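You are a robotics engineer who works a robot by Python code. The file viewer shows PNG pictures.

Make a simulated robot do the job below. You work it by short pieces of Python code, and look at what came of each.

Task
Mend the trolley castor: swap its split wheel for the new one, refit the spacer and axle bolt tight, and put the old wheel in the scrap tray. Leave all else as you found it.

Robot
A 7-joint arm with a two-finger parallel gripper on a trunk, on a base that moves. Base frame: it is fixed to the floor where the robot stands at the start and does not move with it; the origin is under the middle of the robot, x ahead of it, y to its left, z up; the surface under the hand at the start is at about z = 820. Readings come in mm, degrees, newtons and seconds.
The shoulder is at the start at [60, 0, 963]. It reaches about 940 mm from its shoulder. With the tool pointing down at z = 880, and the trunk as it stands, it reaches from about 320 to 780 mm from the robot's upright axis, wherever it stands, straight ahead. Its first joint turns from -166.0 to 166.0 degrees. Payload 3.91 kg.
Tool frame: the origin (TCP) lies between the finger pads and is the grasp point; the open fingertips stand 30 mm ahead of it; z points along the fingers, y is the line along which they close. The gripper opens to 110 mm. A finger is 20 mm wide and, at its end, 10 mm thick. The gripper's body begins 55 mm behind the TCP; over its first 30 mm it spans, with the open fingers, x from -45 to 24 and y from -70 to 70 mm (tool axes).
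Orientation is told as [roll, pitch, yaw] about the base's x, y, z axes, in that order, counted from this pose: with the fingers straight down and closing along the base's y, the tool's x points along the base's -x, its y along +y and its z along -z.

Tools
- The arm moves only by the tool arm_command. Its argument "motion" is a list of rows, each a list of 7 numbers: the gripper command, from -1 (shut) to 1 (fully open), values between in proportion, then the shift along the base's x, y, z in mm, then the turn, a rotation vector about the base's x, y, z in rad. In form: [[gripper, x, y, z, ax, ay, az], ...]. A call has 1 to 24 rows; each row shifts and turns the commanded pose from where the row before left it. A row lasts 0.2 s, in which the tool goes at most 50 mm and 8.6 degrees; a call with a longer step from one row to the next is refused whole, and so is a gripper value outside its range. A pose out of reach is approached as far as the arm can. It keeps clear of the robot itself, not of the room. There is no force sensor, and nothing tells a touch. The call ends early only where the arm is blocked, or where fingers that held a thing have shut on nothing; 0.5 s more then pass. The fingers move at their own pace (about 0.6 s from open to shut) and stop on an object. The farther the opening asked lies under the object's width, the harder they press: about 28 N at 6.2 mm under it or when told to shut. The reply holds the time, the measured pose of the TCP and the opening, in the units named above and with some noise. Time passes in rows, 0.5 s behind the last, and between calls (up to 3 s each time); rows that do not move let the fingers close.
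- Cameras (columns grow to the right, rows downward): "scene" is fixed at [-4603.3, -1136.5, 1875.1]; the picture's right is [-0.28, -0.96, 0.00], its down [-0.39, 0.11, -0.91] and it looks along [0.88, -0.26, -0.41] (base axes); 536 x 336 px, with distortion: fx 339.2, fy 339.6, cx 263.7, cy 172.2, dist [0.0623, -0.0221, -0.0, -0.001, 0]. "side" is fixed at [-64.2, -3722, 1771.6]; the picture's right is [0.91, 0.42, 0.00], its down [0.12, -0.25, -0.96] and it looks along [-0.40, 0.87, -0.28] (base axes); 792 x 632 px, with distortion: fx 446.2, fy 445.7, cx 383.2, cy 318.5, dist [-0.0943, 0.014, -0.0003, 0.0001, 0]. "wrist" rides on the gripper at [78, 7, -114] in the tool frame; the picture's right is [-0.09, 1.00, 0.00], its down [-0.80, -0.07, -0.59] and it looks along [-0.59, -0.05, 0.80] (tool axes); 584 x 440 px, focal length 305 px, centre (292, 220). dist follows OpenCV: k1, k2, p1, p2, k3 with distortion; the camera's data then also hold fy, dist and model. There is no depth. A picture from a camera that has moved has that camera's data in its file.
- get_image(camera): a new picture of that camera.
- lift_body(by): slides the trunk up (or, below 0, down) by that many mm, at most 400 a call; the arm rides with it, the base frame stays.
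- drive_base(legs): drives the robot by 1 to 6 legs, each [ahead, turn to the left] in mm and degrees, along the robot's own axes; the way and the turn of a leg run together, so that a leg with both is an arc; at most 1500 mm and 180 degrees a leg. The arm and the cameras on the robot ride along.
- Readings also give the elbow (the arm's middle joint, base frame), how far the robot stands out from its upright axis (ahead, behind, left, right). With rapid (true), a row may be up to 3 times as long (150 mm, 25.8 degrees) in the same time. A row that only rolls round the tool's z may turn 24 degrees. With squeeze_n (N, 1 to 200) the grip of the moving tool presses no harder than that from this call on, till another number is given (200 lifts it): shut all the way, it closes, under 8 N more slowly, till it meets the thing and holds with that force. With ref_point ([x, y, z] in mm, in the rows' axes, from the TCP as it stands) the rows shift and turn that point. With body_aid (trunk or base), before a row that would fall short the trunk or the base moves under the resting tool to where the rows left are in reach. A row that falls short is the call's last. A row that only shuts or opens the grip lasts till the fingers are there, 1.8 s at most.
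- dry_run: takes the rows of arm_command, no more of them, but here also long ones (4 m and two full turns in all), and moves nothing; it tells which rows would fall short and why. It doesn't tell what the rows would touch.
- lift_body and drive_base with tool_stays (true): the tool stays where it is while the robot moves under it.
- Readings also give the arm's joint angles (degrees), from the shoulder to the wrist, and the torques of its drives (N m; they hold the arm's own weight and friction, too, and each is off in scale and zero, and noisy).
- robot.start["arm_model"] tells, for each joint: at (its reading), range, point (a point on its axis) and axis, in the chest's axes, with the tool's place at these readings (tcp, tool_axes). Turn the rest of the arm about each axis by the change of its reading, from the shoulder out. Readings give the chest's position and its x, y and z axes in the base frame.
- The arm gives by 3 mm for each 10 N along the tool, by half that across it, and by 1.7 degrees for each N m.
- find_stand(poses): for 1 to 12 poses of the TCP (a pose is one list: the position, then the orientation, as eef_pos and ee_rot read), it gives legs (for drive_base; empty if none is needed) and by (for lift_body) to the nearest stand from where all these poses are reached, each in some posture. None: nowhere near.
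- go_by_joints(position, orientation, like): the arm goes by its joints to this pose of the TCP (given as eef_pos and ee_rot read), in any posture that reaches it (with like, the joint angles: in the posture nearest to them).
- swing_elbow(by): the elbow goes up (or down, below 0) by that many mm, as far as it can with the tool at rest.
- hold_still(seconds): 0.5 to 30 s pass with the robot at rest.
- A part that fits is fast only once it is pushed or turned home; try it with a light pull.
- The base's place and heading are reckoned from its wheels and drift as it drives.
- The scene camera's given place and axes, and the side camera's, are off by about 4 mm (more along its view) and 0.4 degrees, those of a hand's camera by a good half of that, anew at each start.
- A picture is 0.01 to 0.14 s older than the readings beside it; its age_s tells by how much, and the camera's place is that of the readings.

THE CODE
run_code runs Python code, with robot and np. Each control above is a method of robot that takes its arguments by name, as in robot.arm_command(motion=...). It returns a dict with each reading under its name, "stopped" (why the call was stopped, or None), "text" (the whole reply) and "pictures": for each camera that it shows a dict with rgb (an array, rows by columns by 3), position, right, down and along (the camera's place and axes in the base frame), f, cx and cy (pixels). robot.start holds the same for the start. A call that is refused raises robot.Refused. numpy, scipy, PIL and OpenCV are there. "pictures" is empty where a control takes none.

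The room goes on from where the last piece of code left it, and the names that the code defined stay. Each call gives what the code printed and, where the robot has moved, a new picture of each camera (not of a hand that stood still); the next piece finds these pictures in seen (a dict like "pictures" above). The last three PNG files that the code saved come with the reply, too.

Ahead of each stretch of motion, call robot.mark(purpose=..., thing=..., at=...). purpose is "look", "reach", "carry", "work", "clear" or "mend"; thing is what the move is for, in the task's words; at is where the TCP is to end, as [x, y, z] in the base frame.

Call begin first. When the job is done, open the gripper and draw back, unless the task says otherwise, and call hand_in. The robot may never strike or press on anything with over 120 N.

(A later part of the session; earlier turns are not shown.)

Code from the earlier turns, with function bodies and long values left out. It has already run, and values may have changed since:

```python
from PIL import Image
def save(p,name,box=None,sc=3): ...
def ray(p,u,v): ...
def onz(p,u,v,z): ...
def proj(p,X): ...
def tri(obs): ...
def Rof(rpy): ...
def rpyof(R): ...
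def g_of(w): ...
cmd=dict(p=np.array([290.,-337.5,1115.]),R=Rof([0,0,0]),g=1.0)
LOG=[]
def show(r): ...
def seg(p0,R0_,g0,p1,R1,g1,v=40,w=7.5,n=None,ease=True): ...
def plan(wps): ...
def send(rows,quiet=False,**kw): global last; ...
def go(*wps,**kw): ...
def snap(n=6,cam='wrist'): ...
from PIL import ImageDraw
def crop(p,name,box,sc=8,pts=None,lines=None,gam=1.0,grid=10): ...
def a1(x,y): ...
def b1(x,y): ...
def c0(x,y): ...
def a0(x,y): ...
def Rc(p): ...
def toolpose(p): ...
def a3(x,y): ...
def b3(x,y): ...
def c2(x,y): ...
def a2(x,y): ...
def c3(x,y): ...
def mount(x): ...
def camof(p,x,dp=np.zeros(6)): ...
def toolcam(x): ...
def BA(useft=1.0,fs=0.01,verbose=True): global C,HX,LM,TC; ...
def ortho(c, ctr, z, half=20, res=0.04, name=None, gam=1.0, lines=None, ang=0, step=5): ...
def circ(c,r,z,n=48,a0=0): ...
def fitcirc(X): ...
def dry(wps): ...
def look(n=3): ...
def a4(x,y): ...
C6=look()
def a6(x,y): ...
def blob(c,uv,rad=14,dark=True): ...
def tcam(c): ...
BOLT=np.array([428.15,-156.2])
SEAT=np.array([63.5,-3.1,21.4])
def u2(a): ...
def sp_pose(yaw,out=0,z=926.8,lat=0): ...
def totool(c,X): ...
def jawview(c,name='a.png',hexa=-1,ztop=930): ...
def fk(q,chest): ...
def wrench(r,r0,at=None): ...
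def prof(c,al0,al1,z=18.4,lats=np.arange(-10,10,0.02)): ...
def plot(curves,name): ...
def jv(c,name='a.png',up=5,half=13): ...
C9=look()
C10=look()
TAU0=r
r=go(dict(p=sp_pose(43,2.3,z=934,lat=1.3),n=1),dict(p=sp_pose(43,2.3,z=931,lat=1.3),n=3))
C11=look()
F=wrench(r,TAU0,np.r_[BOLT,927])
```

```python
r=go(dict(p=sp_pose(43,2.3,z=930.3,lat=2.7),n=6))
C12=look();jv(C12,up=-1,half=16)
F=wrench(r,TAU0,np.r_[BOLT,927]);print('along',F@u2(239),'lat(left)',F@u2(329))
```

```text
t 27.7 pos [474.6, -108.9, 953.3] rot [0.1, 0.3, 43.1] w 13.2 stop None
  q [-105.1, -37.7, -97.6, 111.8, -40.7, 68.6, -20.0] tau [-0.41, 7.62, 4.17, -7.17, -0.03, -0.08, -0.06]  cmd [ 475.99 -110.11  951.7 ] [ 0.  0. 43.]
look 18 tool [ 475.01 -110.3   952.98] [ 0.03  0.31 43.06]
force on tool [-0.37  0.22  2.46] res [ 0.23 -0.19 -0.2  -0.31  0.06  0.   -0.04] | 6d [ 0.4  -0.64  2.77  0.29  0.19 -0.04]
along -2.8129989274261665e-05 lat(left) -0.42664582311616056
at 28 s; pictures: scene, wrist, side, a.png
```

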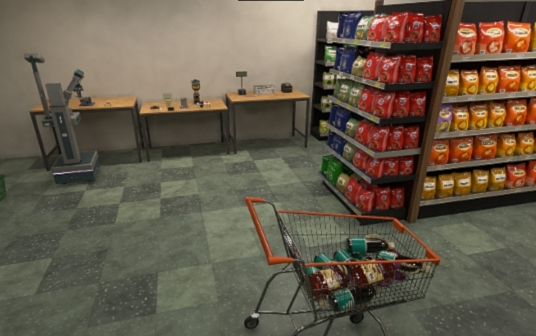

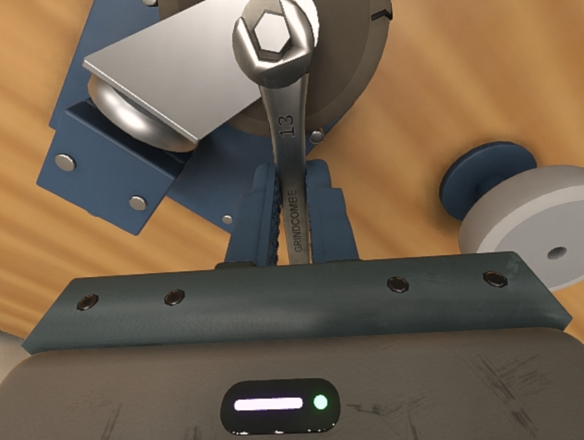

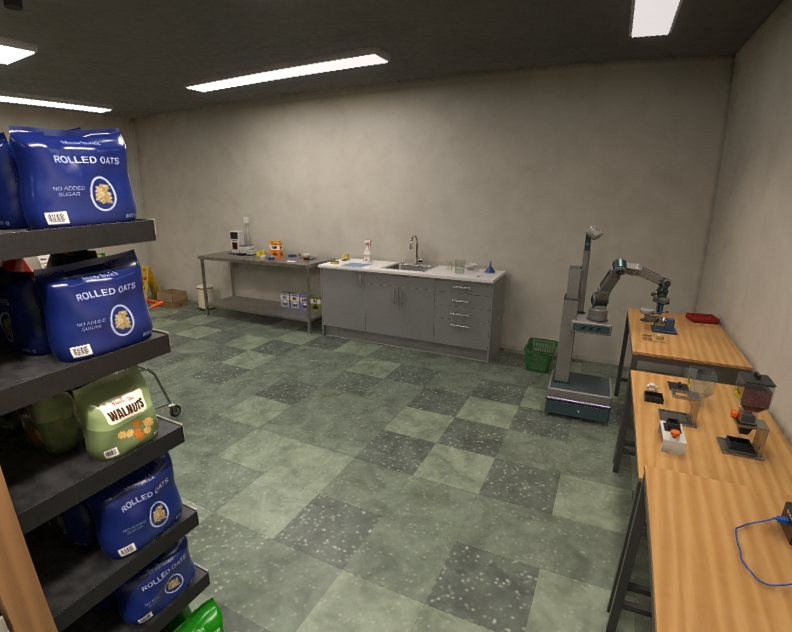

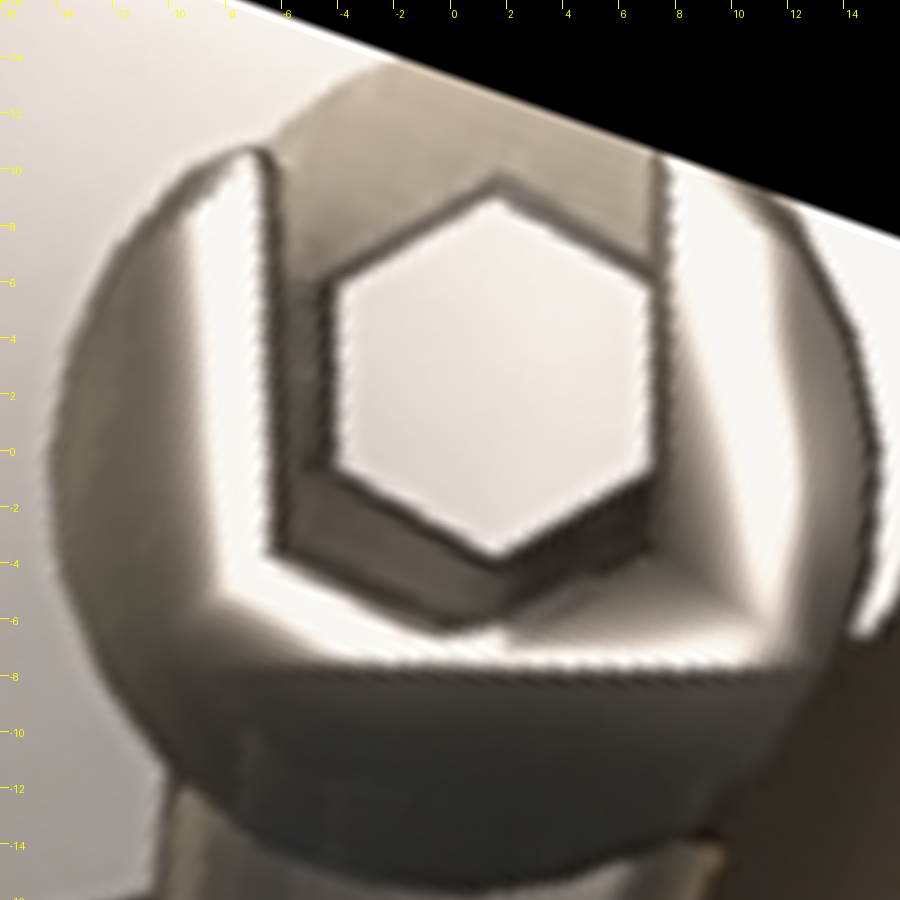

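```python
def strip(c,ctr,z,ang,res=0.1,L=100,Wd=18):
    I=ortho(c,np.array(ctr,float),z,L,res,None,ang=ang,step=10);n=I.width
    J=I.crop((0,int(n/2-Wd/res),n,int(n/2+Wd/res)));D=ImageDraw.Draw(J)
    D.line([(0,Wd/res),(n,Wd/res)],fill=(255,0,0))
    for k in range(-L,L,10): D.line([((k+L)/res,0),((k+L)/res,12)],fill=(255,255,0));D.text(((k+L)/res+2,10),str(k),fill=(255,255,0))
    return J
ax=u2(-92.4);o=LM['ring']+85.7*ax
Js=[strip(C[3],o[:2],845,-92.4),strip(C[4],o[:2],845,-92.4),strip(tcam(C6),[0,0],-19.2,0),strip(tcam(C10),[0,0],-19.2,0)]
I=Image.new('RGB',(1800,360*4))
for i,J in enumerate(Js): I.paste(J,(0,360*i))
I.save('a.png')
```

```text
at 28 s; pictures: a.png
```

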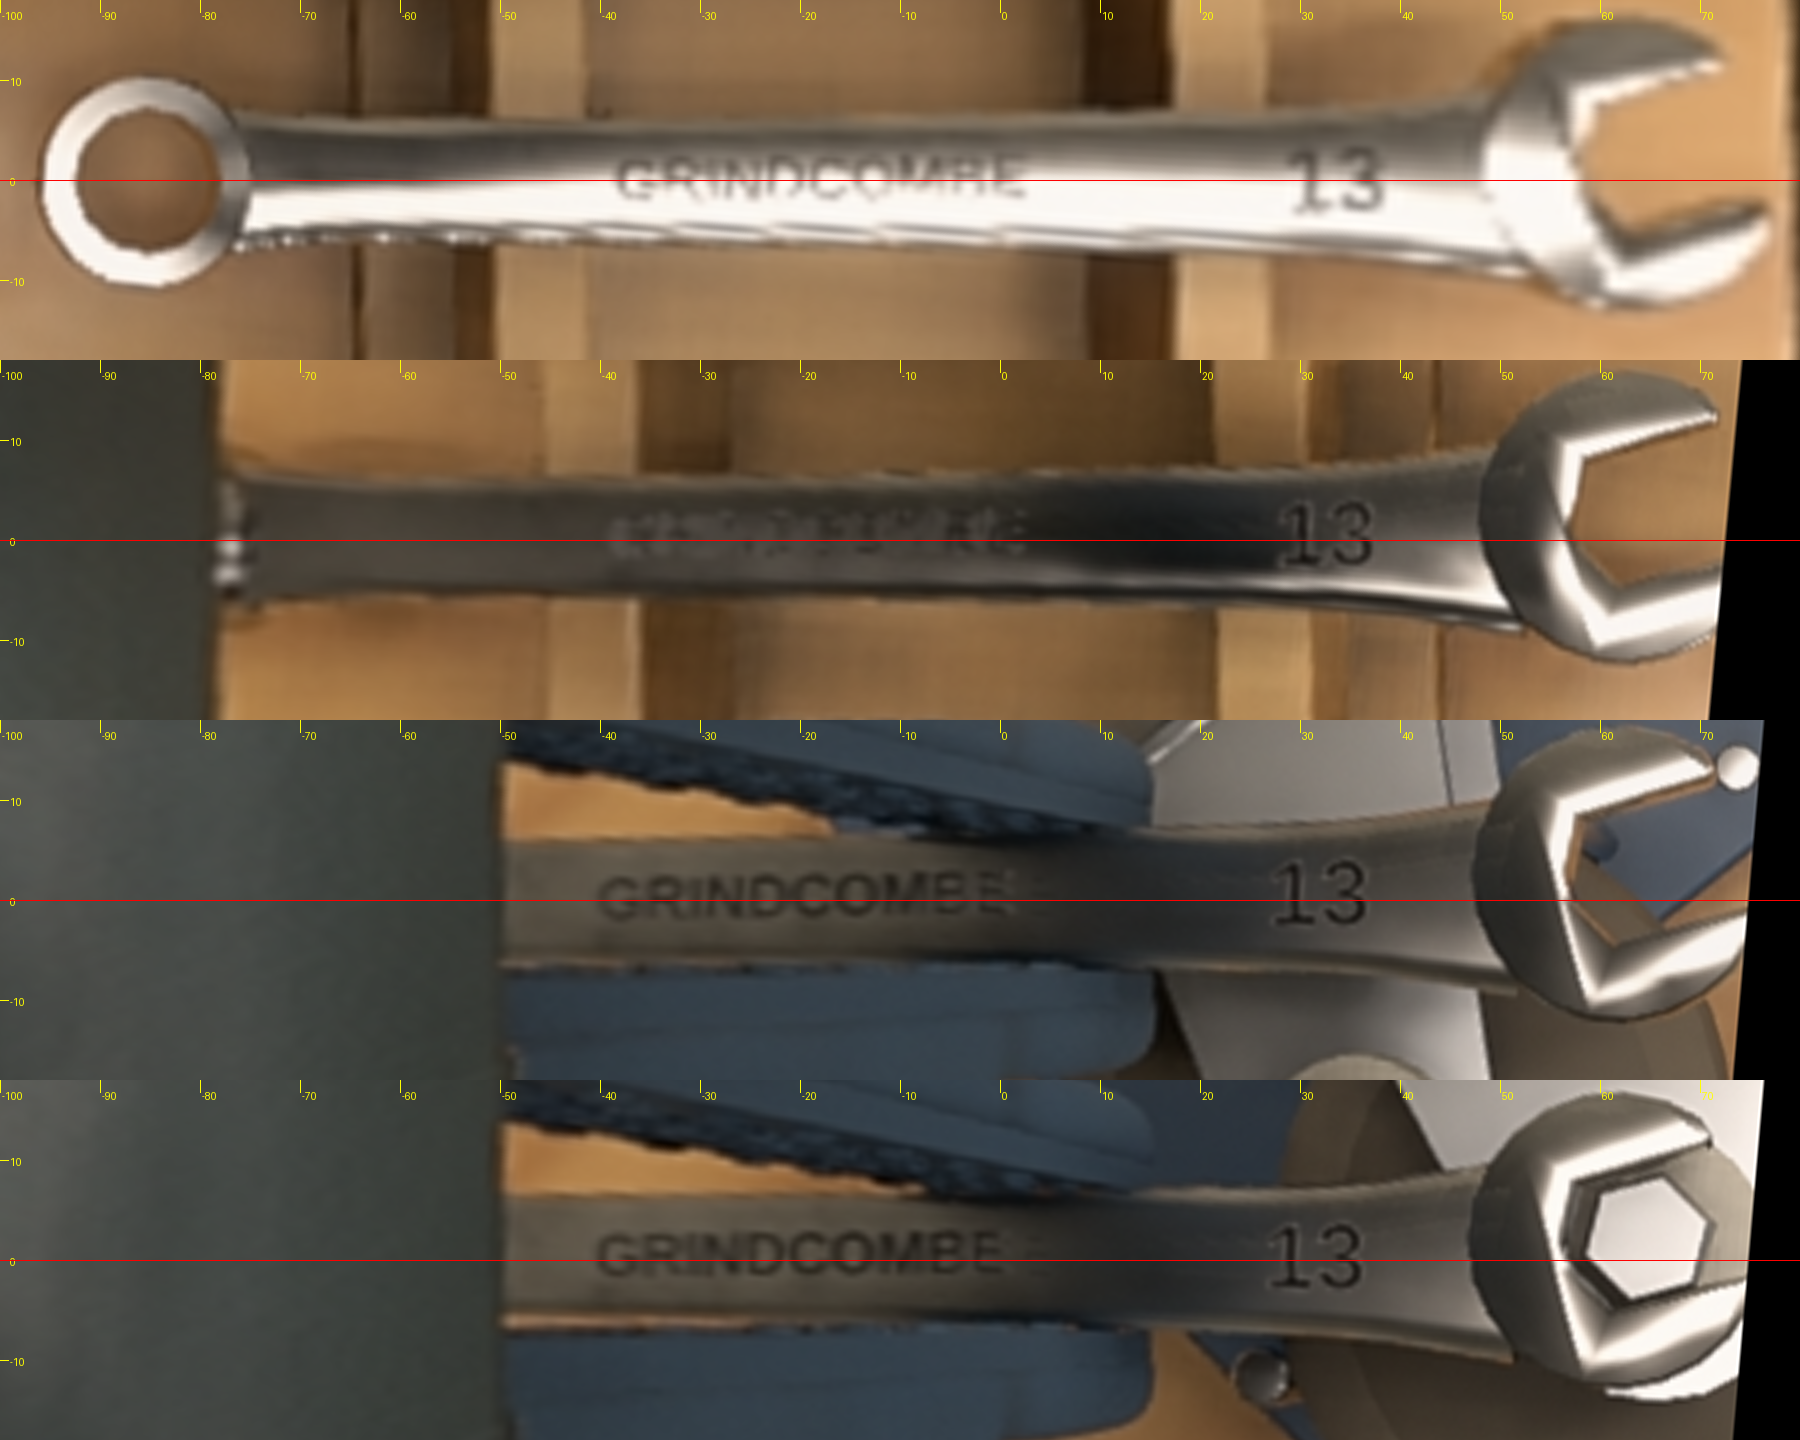

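```python
RING=np.array([-86.7,-0.6,21.4])
# bolt position in commanded coordinates, from the free hover picture
BC=(sp_pose(43,1.5,z=935.5,lat=1.2)+Rof([0,0,43])@SEAT+0.43*u2(238)+0.55*u2(148))[:2];print(BC)
def rg_pose(yaw,z,dx=0,dy=0): return np.r_[BC+[dx,dy],z]-Rof([0,0,yaw])@RING
p1=rg_pose(29.2,939)
robot.mark(purpose='mend',thing='spanner',at=[float(x) for x in p1])
r=go(dict(d=[0,0,14],n=1),dict(p=[455,-125,975],R=[0,0,41],n=1),dict(p=[p1[0]+15,p1[1]+10,972],R=[0,0,30],n=3),dict(p=p1,R=[0,0,29.2],n=2))
TAU0=r
C13=look();jv(C13,up=-1,half=16);save(C13,'b.png',None,2.5)
print(fk(r['joint angles'],np.array(r['chest position']))[0],fk(LOG[-4]['joint angles'],np.array(LOG[-4]['chest position']))[0])
```

```text
[ 429.27 -155.64]
t 29.6 pos [353.1, -197.5, 960.9] rot [-0.1, 0.2, 29.0] w 13.2 stop None
  q [-69.2, -34.5, -82.0, 124.7, -37.9, 66.3, -22.7] tau [-0.79, 5.64, 3.61, -8.04, 0.08, 0.18, -0.01]  cmd [ 353.29 -197.41  960.4 ] [ 0.   0.  29.2]
look 19 tool [ 352.8  -197.47  960.65] [ 0.02  0.11 28.91]
[ 352.22 -197.75  960.61] [ 473.18 -110.48  957.04]
at 30 s; pictures: scene, wrist, side, a.png, b.png
```

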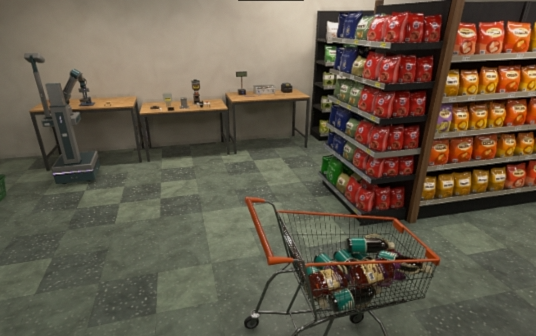

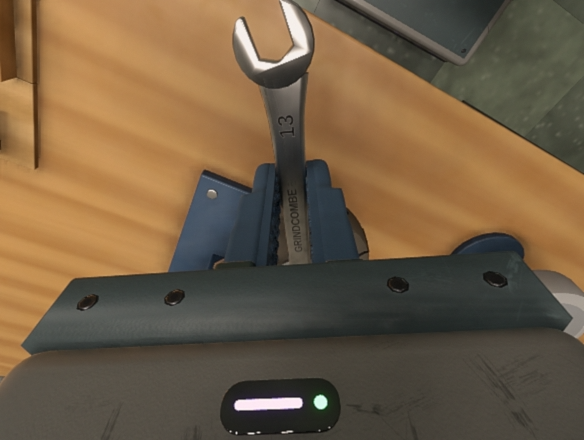

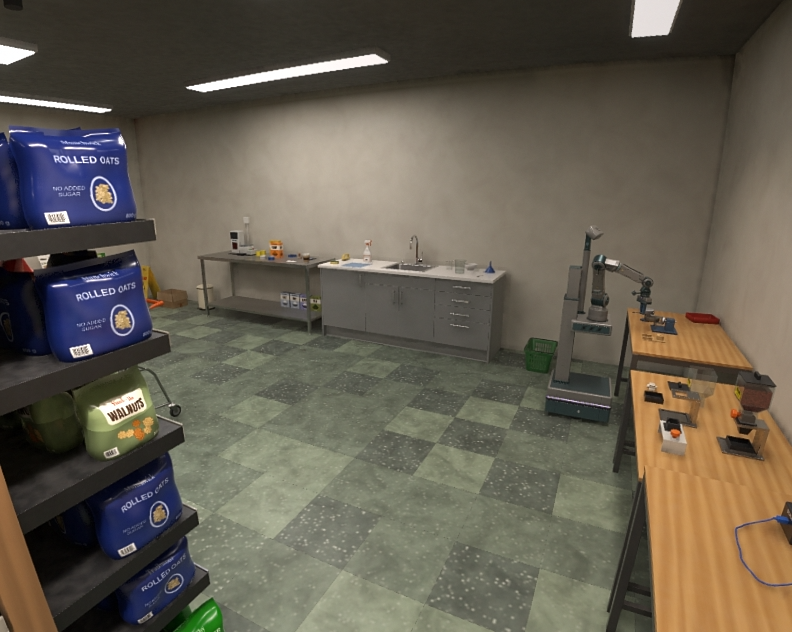

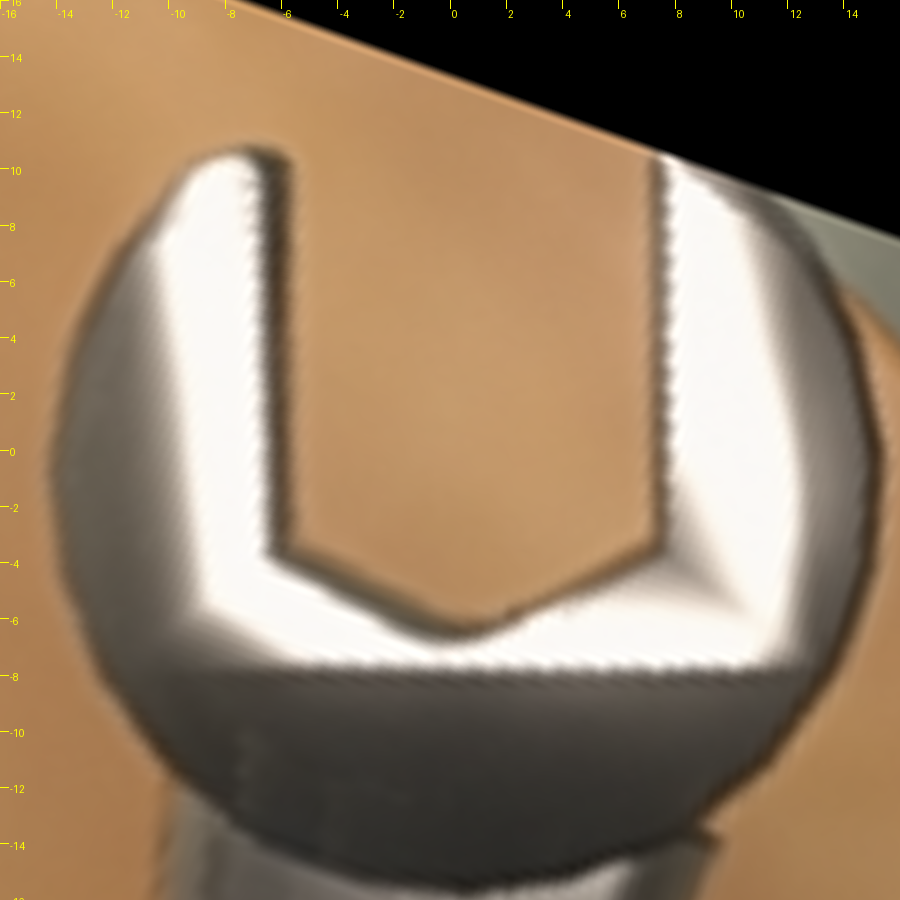

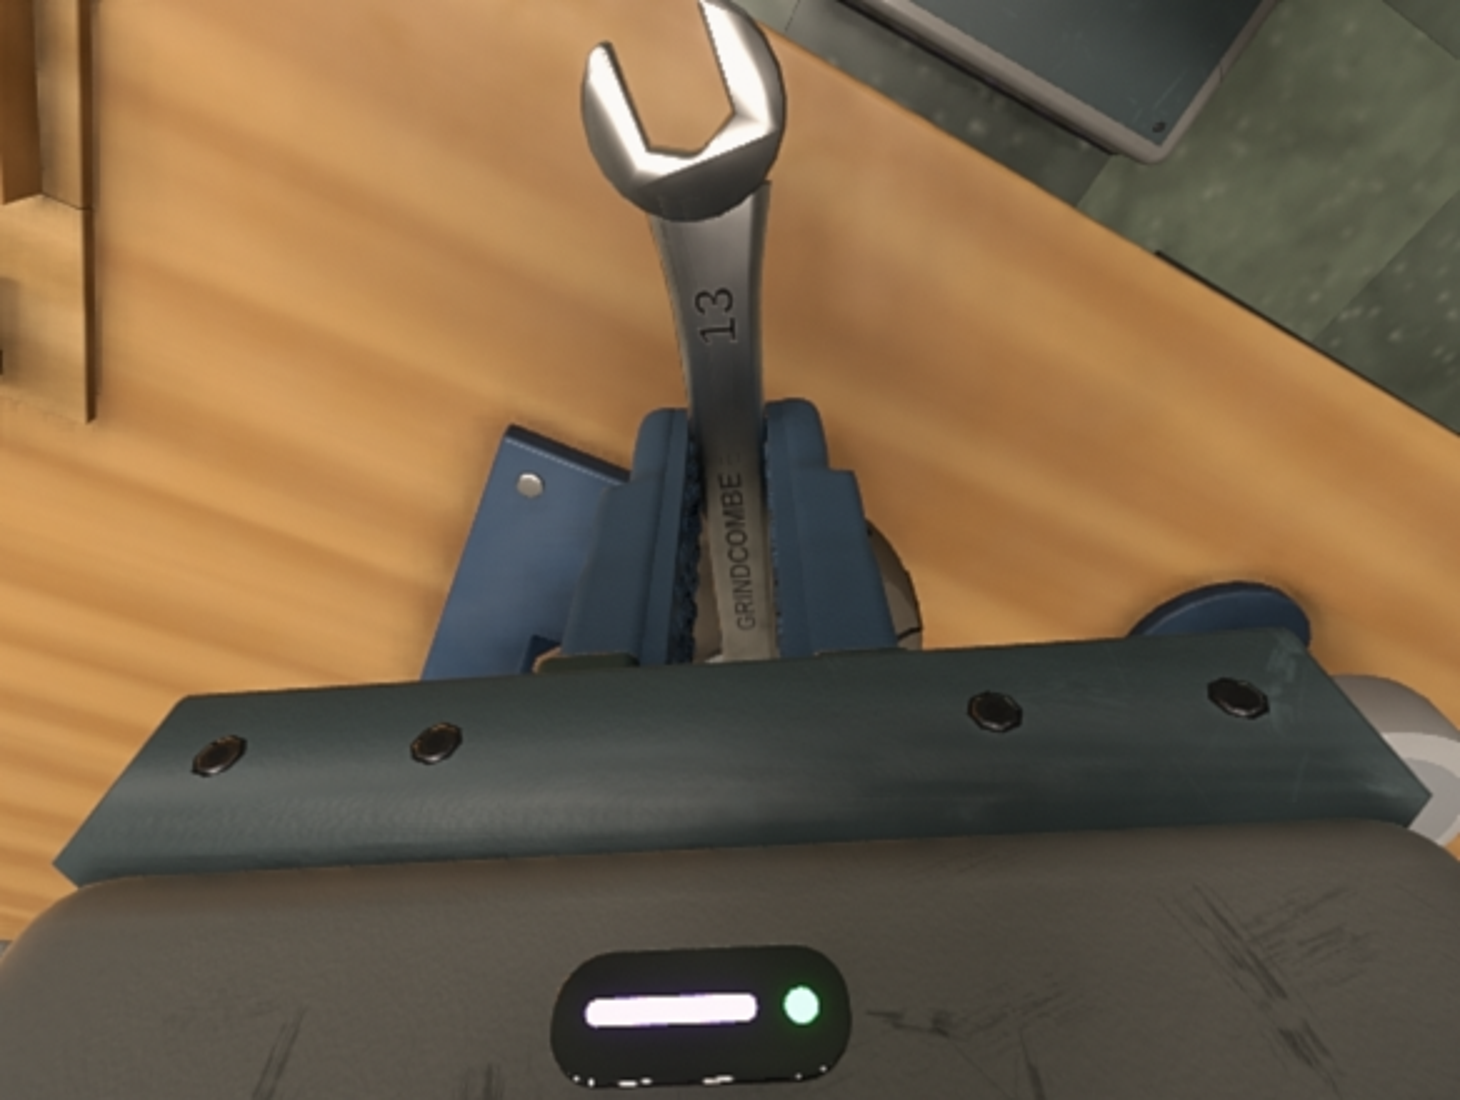

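```python
def cmdcam(c,p=None,R=None):
    p=cmd['p'].copy() if p is None else p;R=cmd['R'].copy() if R is None else R
    q=dict(TC)
    for k in ['right','down','along']: q[k]=R@TC[k]
    q.update(position=p+R@TC['position'],rgb=c['rgb'],t=p,R=R);return q
uv=blob(C13,(212,194),8,dark=False)
e=onz(cmdcam(C13),*uv,LM['screwN'][2])-LM['screwN'];print(uv,e,BC-BOLT)
dx,dy=0.5*(e[:2]-(BC-BOLT));print(dx,dy)
r=go(dict(p=rg_pose(29.2,937,dx,dy),n=1),dict(p=rg_pose(29.2,933,dx,dy),n=3))
C14=look();jv(C14,up=-1,half=16)
F=wrench(r,TAU0,np.r_[BOLT,927])
```

```text
(np.float64(212.0204566171562), np.float64(192.54224618025594)) [-0.73  0.14  0.  ] [1.12 0.56]
-0.9237412998726597 -0.21218319272354336
t 30.6 pos [351.9, -198.0, 954.6] rot [0.0, 0.0, 28.9] w 13.2 stop None
  q [-69.4, -34.6, -82.7, 125.3, -38.3, 65.4, -22.4] tau [-0.95, 5.68, 3.64, -7.24, 0.01, 0.36, -0.07]  cmd [ 352.37 -197.62  954.4 ] [ 0.   0.  29.2]
look 20 tool [ 352.06 -197.82  954.52] [-0.02 -0.09 28.77]
force on tool [ 0.28 -0.31  1.5 ] res [ 0.09 -0.07 -0.32 -0.14  0.08 -0.    0.02] | 6d [ 1.3  -1.12  1.02  0.28  0.21  0.08]
at 31 s; pictures: scene, wrist, side, a.png
```

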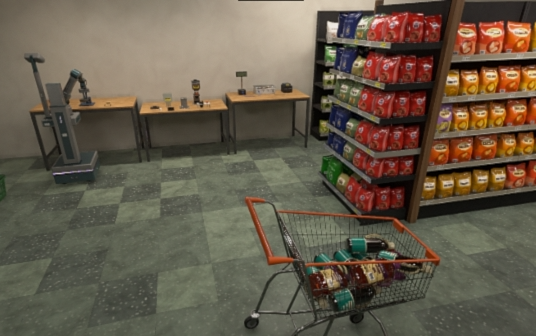

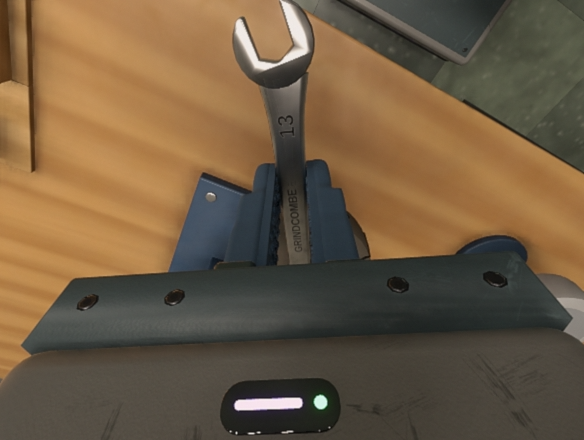

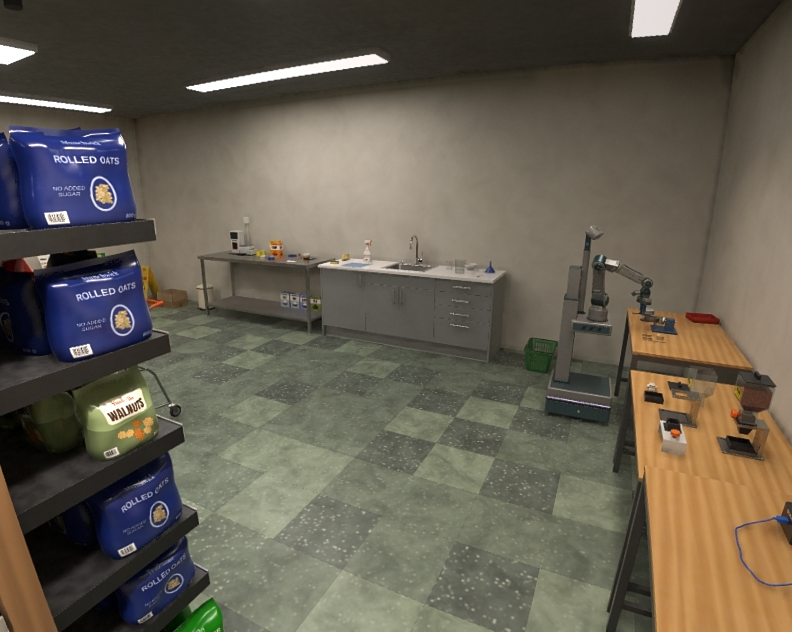

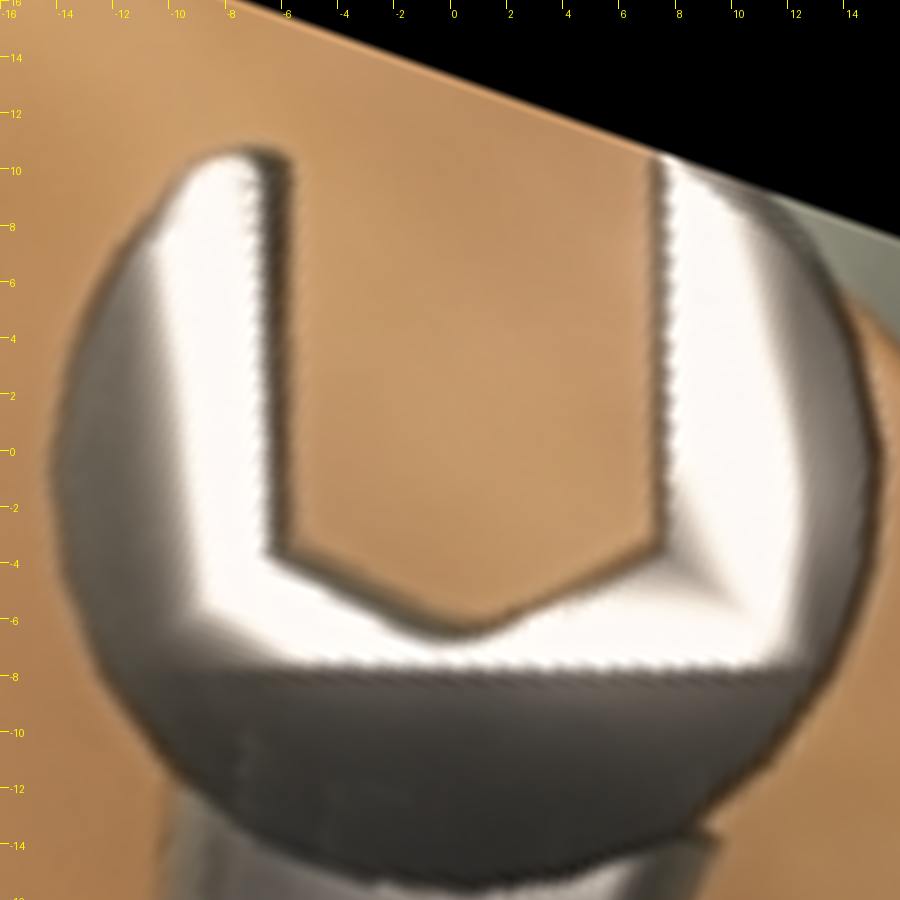

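```python
wps=[]
for i in range(1,19):
    rr_=0.4+1.4*i/18;a=i*50
    wps.append(dict(p=rg_pose(29.2,933-0.8*min(1,i/4),dx+rr_*np.cos(np.radians(a)),dy+rr_*np.sin(np.radians(a))),n=1))
r=go(*wps)
C15=look();jv(C15,up=-1,half=16)
F=wrench(r,TAU0,np.r_[BOLT,927])
```

```text
t 34.4 pos [351.9, -196.9, 955.3] rot [-0.1, 0.2, 28.6] w 13.2 stop None
  q [-69.2, -34.3, -82.7, 125.5, -38.2, 65.1, -22.3] tau [-0.04, 5.22, 3.41, -6.61, 0.05, 0.91, -0.28]  cmd [ 350.57 -197.62  953.6 ] [ 0.   0.  29.2]
look 21 tool [ 352.18 -197.18  954.92] [-0.16  0.14 28.77]
force on tool [ 3.15 -0.36  0.5 ] res [-0.39  0.44 -0.27 -0.17  0.1   0.03  0.11] | 6d [ 6.64 -0.68 -0.6   0.16  0.77  0.05]
at 34 s; pictures: scene, wrist, side, a.png
```

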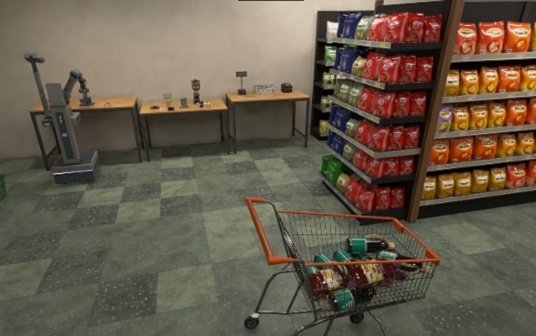

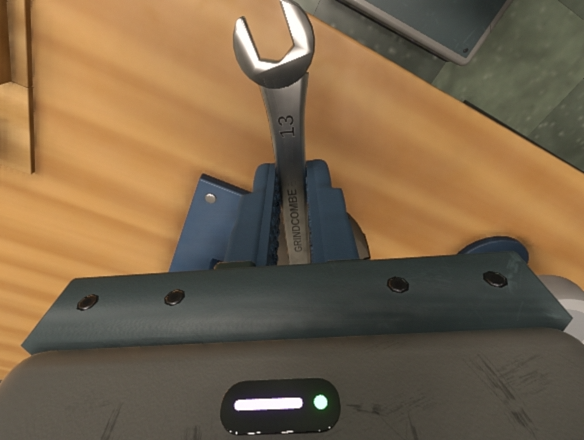

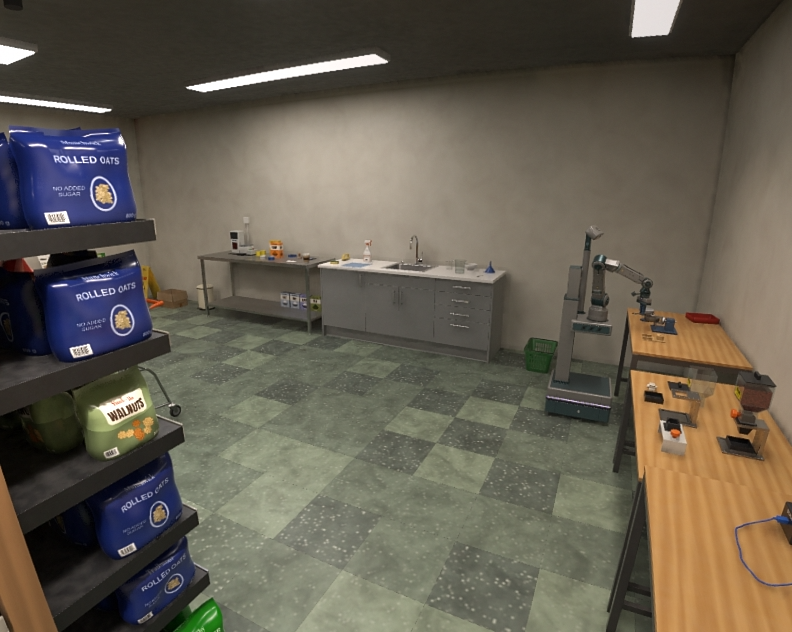

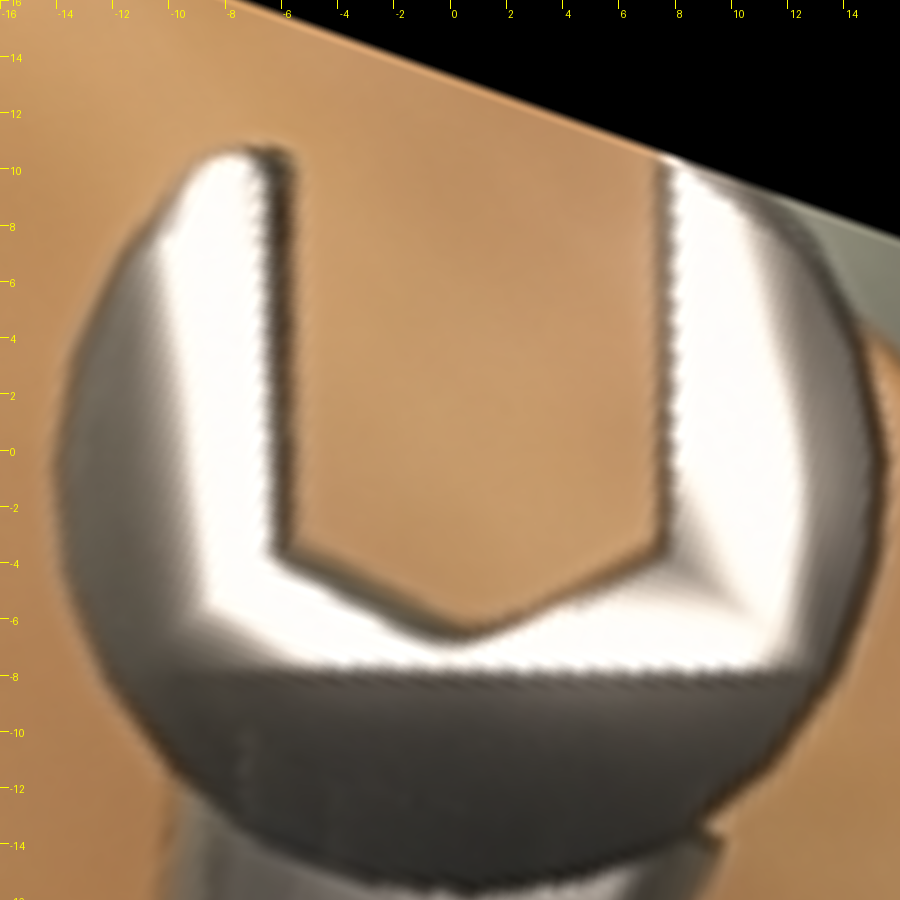

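```python
dx-=0.2;dy-=0.1
r=go(dict(p=rg_pose(29.2,932,dx,dy),n=1),dict(p=rg_pose(29.2,929.3,dx,dy),n=3))
C15=look();jv(C15,up=-1,half=16)
F=wrench(r,TAU0,np.r_[BOLT,927])
```

```text
t 35.5 pos [351.5, -196.6, 951.5] rot [0.0, 0.1, 29.0] w 13.1 stop None
  q [-70.0, -34.5, -83.5, 125.6, -38.5, 64.8, -22.4] tau [-0.96, 5.28, 3.6, -7.53, -0.07, 0.2, -0.07]  cmd [ 352.17 -197.72  950.7 ] [ 0.   0.  29.2]
look 22 tool [ 352.2  -196.9   950.62] [ 0.03 -0.02 28.93]
force on tool [-0.48 -0.03  1.69] res [ 0.08  0.32 -0.29 -0.11  0.1   0.01  0.08] | 6d [ 0.6  -0.46  1.26  0.17  0.24 -0.01]
at 36 s; pictures: scene, wrist, side, a.png
```

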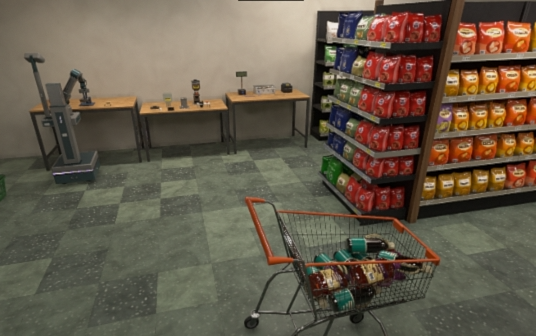

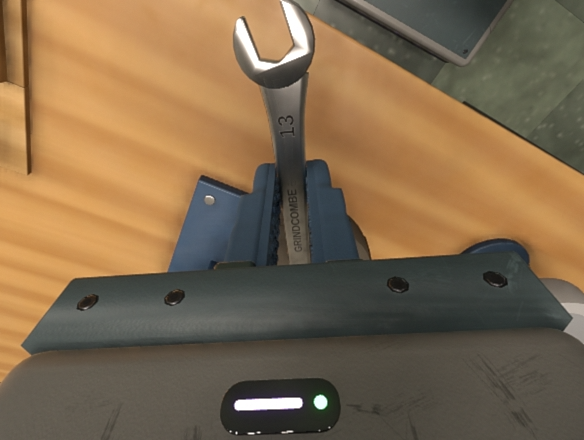

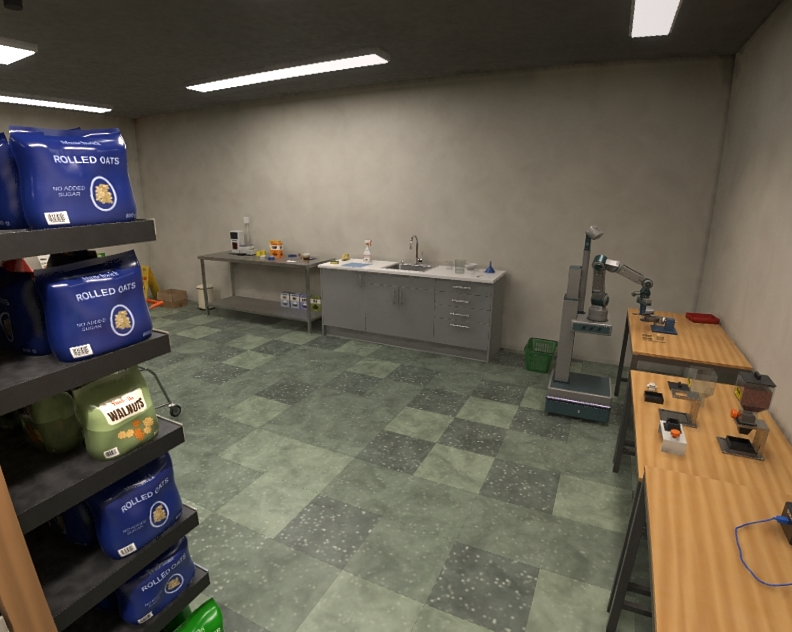

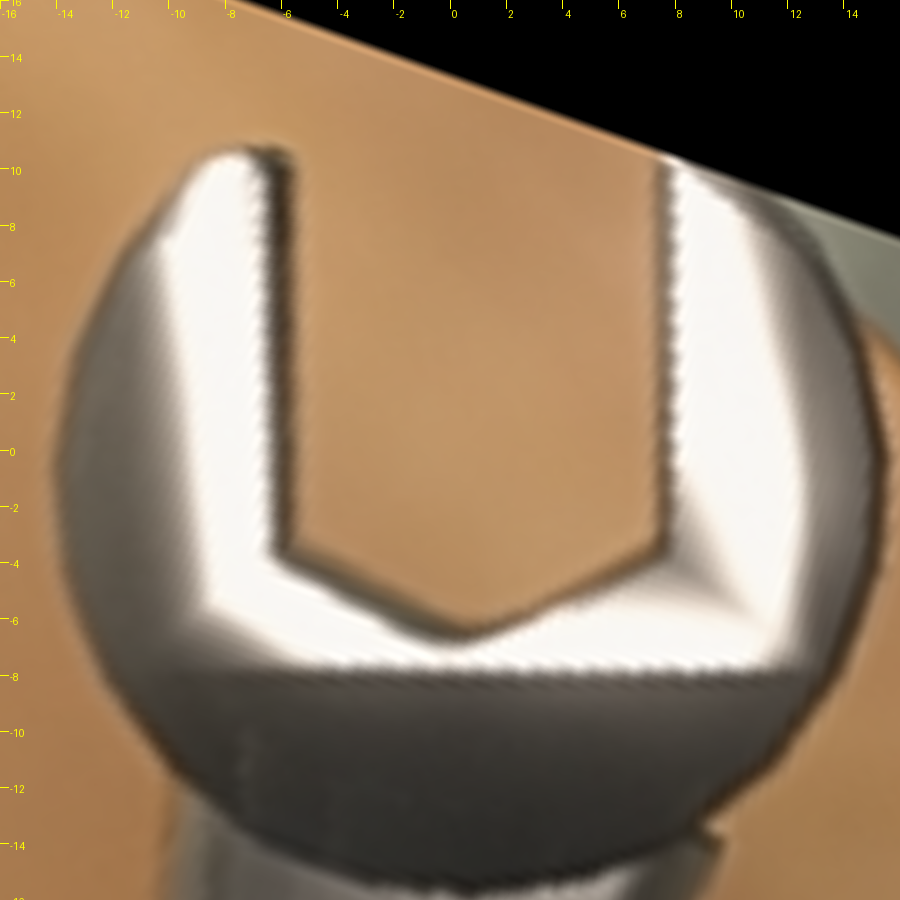

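```python
def bolt_torque(r,r0=None):
    # force at the bolt + moment about z, from joint torques
    r0=TAU0 if r0 is None else r0
    tcp,pts,axs=fk(r['joint angles'],np.array(r['chest position']));at=np.r_[BOLT,927]
    J=np.array([np.r_[np.cross(a,(at-p)/1000),a[2]] for p,a in zip(pts,axs)])
    dt=-(np.array(r['joint torques'])-np.array(r0['joint torques']))
    w=1/np.array([.6,1.2,1,1,.08,.08,.06])
    x=np.linalg.lstsq(J*w[:,None],dt*w,rcond=None)[0];print('F',x[:3],'Mz on tool',round(x[3],2));return x
def arc(y0,y1,step=3,lead0=0,lead1=0,z0=929.3,z1=929.3):
    n=max(1,int(np.ceil(abs(y1-y0)/step)));w=[]
    for i in range(1,n+1):
        f=i/n;y=y0+(y1-y0)*f
        w.append(dict(p=rg_pose(y,z0+(z1-z0)*f,dx,dy)+(lead0+(lead1-lead0)*f)*u2(y+270),R=[0,0,y],n=1))
    return w
robot.mark(purpose='work',thing='axle bolt',at=[float(x) for x in rg_pose(100,929.3,dx,dy)])
r=go(*arc(29.2,41.2,3,0,2))
C16=look();jv(C16,up=-1,half=16);bolt_torque(r)
```

```text
t 36.9 pos [362.8, -213.6, 950.0] rot [0.1, -0.1, 41.1] w 13.1 stop None
  q [-73.2, -38.7, -85.3, 122.6, -42.1, 67.8, -33.1] tau [0.57, 6.34, 3.8, -8.57, -0.39, -0.05, 0.05]  cmd [ 363.83 -214.11  950.7 ] [ 0.   0.  41.2]
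look 23 tool [ 363.64 -212.3   951.03] [ 0.22 -0.12 41.07]
F [-0.65  2.72 -2.08] Mz on tool -0.15
at 37 s; pictures: scene, wrist, side, a.png
```

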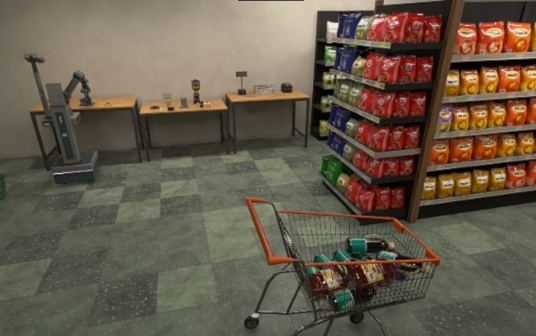

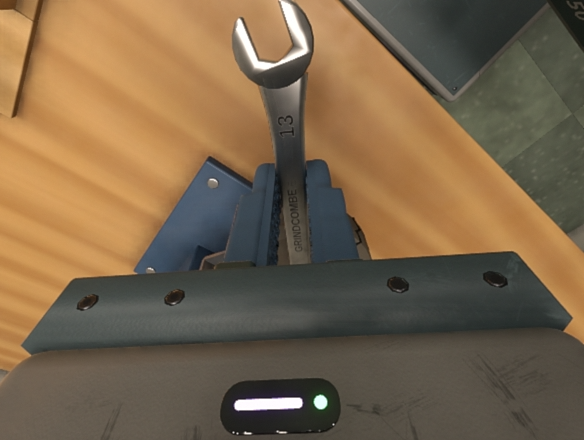

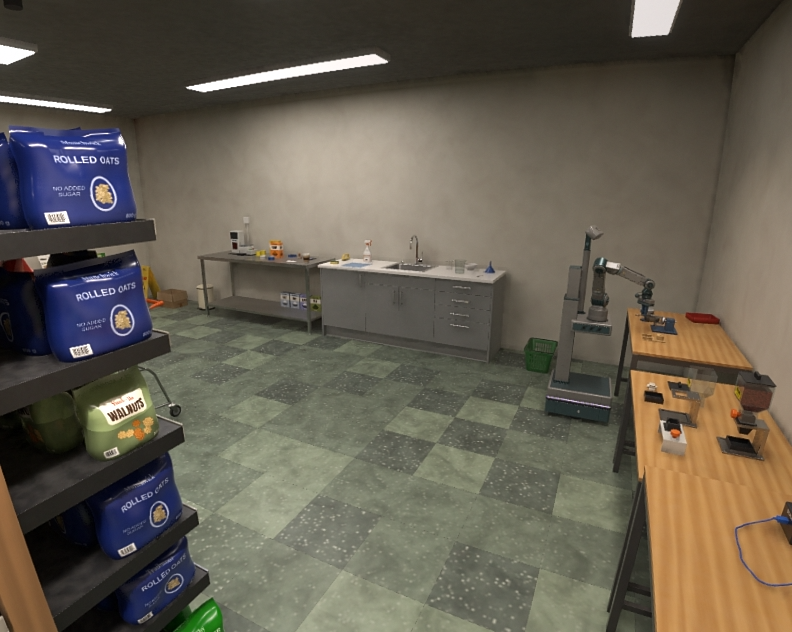

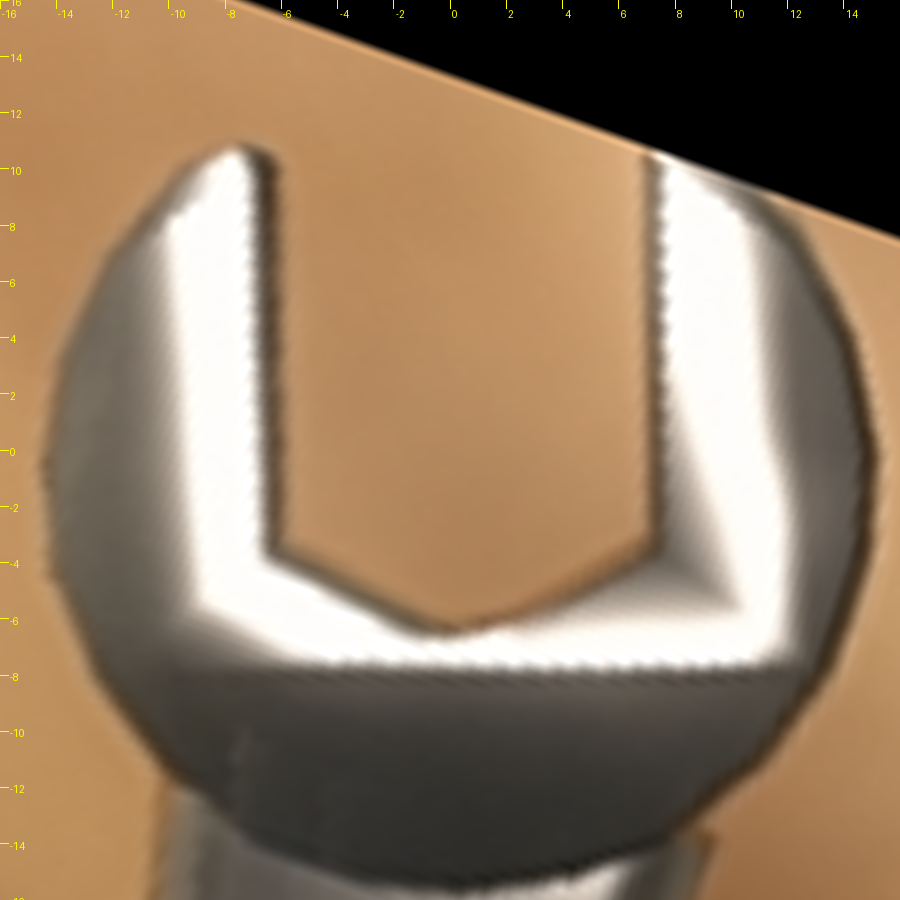

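```python
r=go(*arc(41.2,59.2,4.5,2,2));x=bolt_torque(r)
if abs(x[3])<0.6:
    r=go(*arc(59.2,104.2,6.5,2,0));x=bolt_torque(r)
C17=look();jv(C17,up=-1,half=16)
```

```text
t 38.1 pos [384.9, -230.5, 950.6] rot [0.0, -0.1, 59.2] w 13.1 stop None
  q [-78.3, -44.7, -86.5, 117.8, -47.2, 72.8, -48.5] tau [-0.25, 8.03, 5.1, -7.48, -0.19, -0.31, 0.22]  cmd [ 384.95 -231.14  950.7 ] [ 0.   0.  59.2]
F [-2.2   1.28 -0.68] Mz on tool 0.0
t 39.8 pos [449.1, -241.3, 952.2] rot [0.3, -0.2, 103.9] w 13.1 stop None
  q [-91.3, -55.0, -87.7, 106.7, -55.4, 82.5, -87.6] tau [0.19, 10.18, 5.93, -5.09, -0.02, -0.03, 0.04]  cmd [ 448.83 -240.15  950.7 ] [  0.    0.  104.2]
F [-1.07  0.92 -2.11] Mz on tool -0.03
look 24 tool [ 448.89 -240.42  951.01] [  0.08  -0.24 103.88]
at 40 s; pictures: scene, wrist, side, a.png
```

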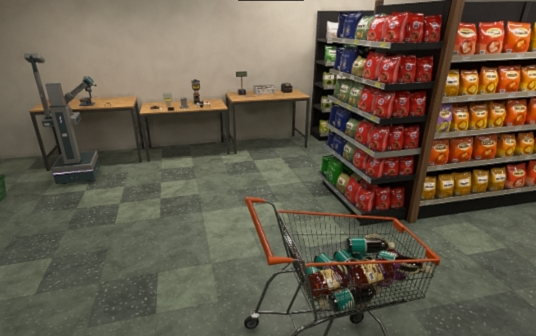

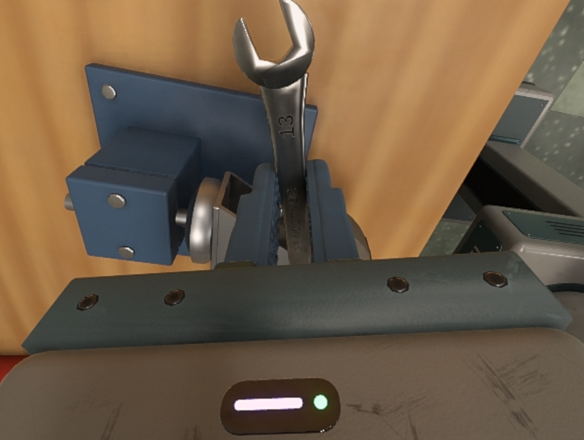

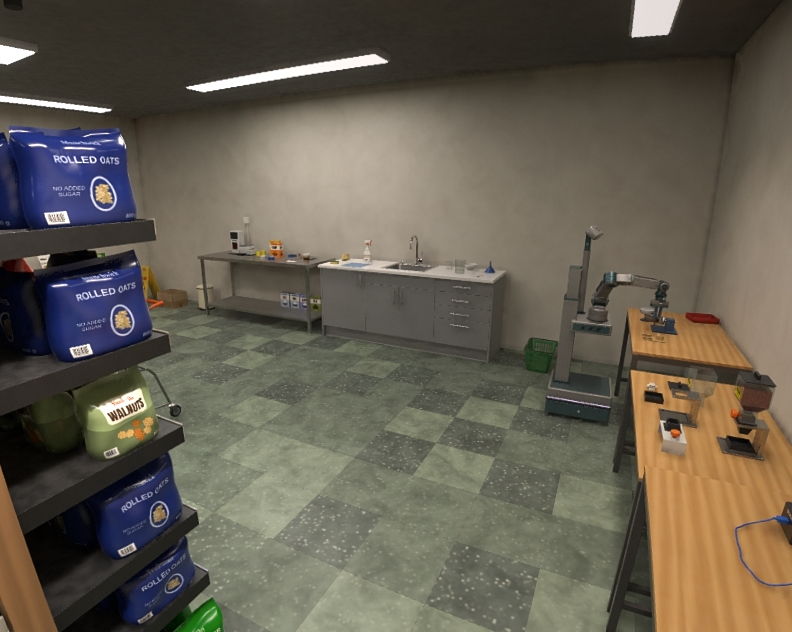

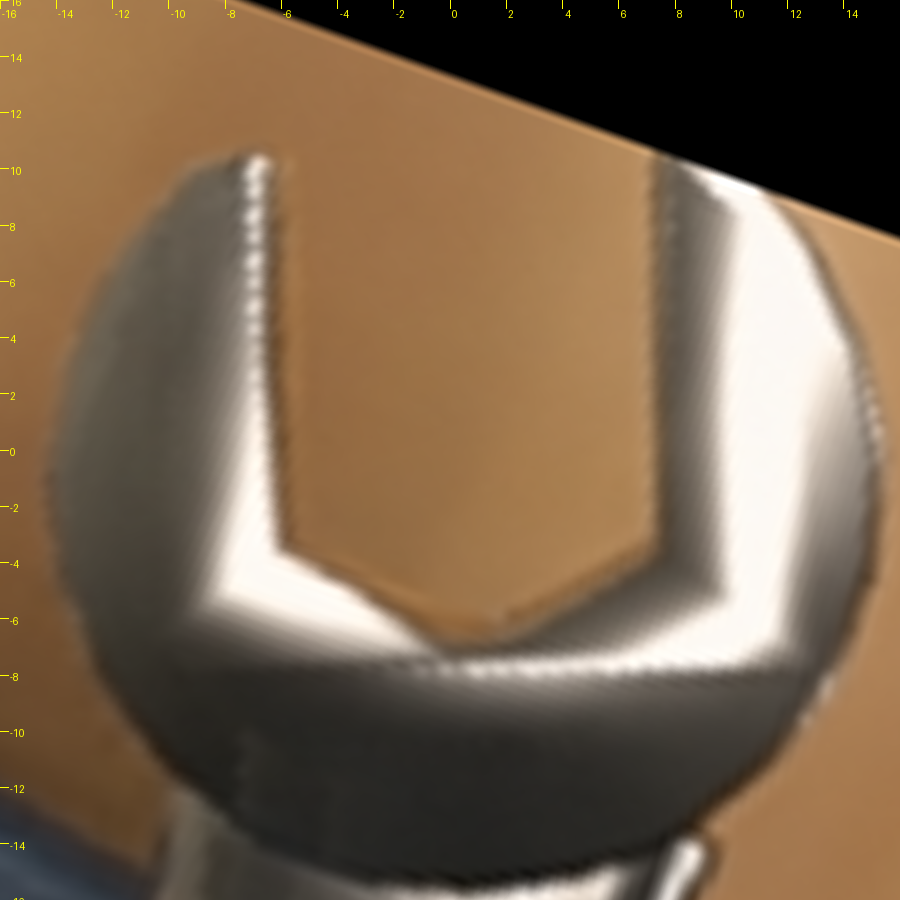

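```python
robot.mark(purpose='carry',thing='spanner',at=[379.5,-445,865])
T1=r
r=go(dict(d=[0,0,14],n=4));bolt_torque(r,T1)
C18=look();jv(C18,up=-1,half=16)
```

```text
t 40.8 pos [447.5, -239.9, 965.1] rot [0.1, -0.1, 104.2] w 13.1 stop None
  q [-91.0, -54.9, -86.0, 105.8, -55.0, 84.3, -88.0] tau [-0.32, 10.23, 5.82, -6.19, 0.01, 0.13, -0.05]  cmd [ 448.83 -240.15  964.7 ] [  0.    0.  104.2]
F [ 0.53  0.34 -1.01] Mz on tool -0.04
look 25 tool [ 448.13 -238.5   965.59] [  0.07  -0.07 104.21]
at 41 s; pictures: scene, wrist, side, a.png
```

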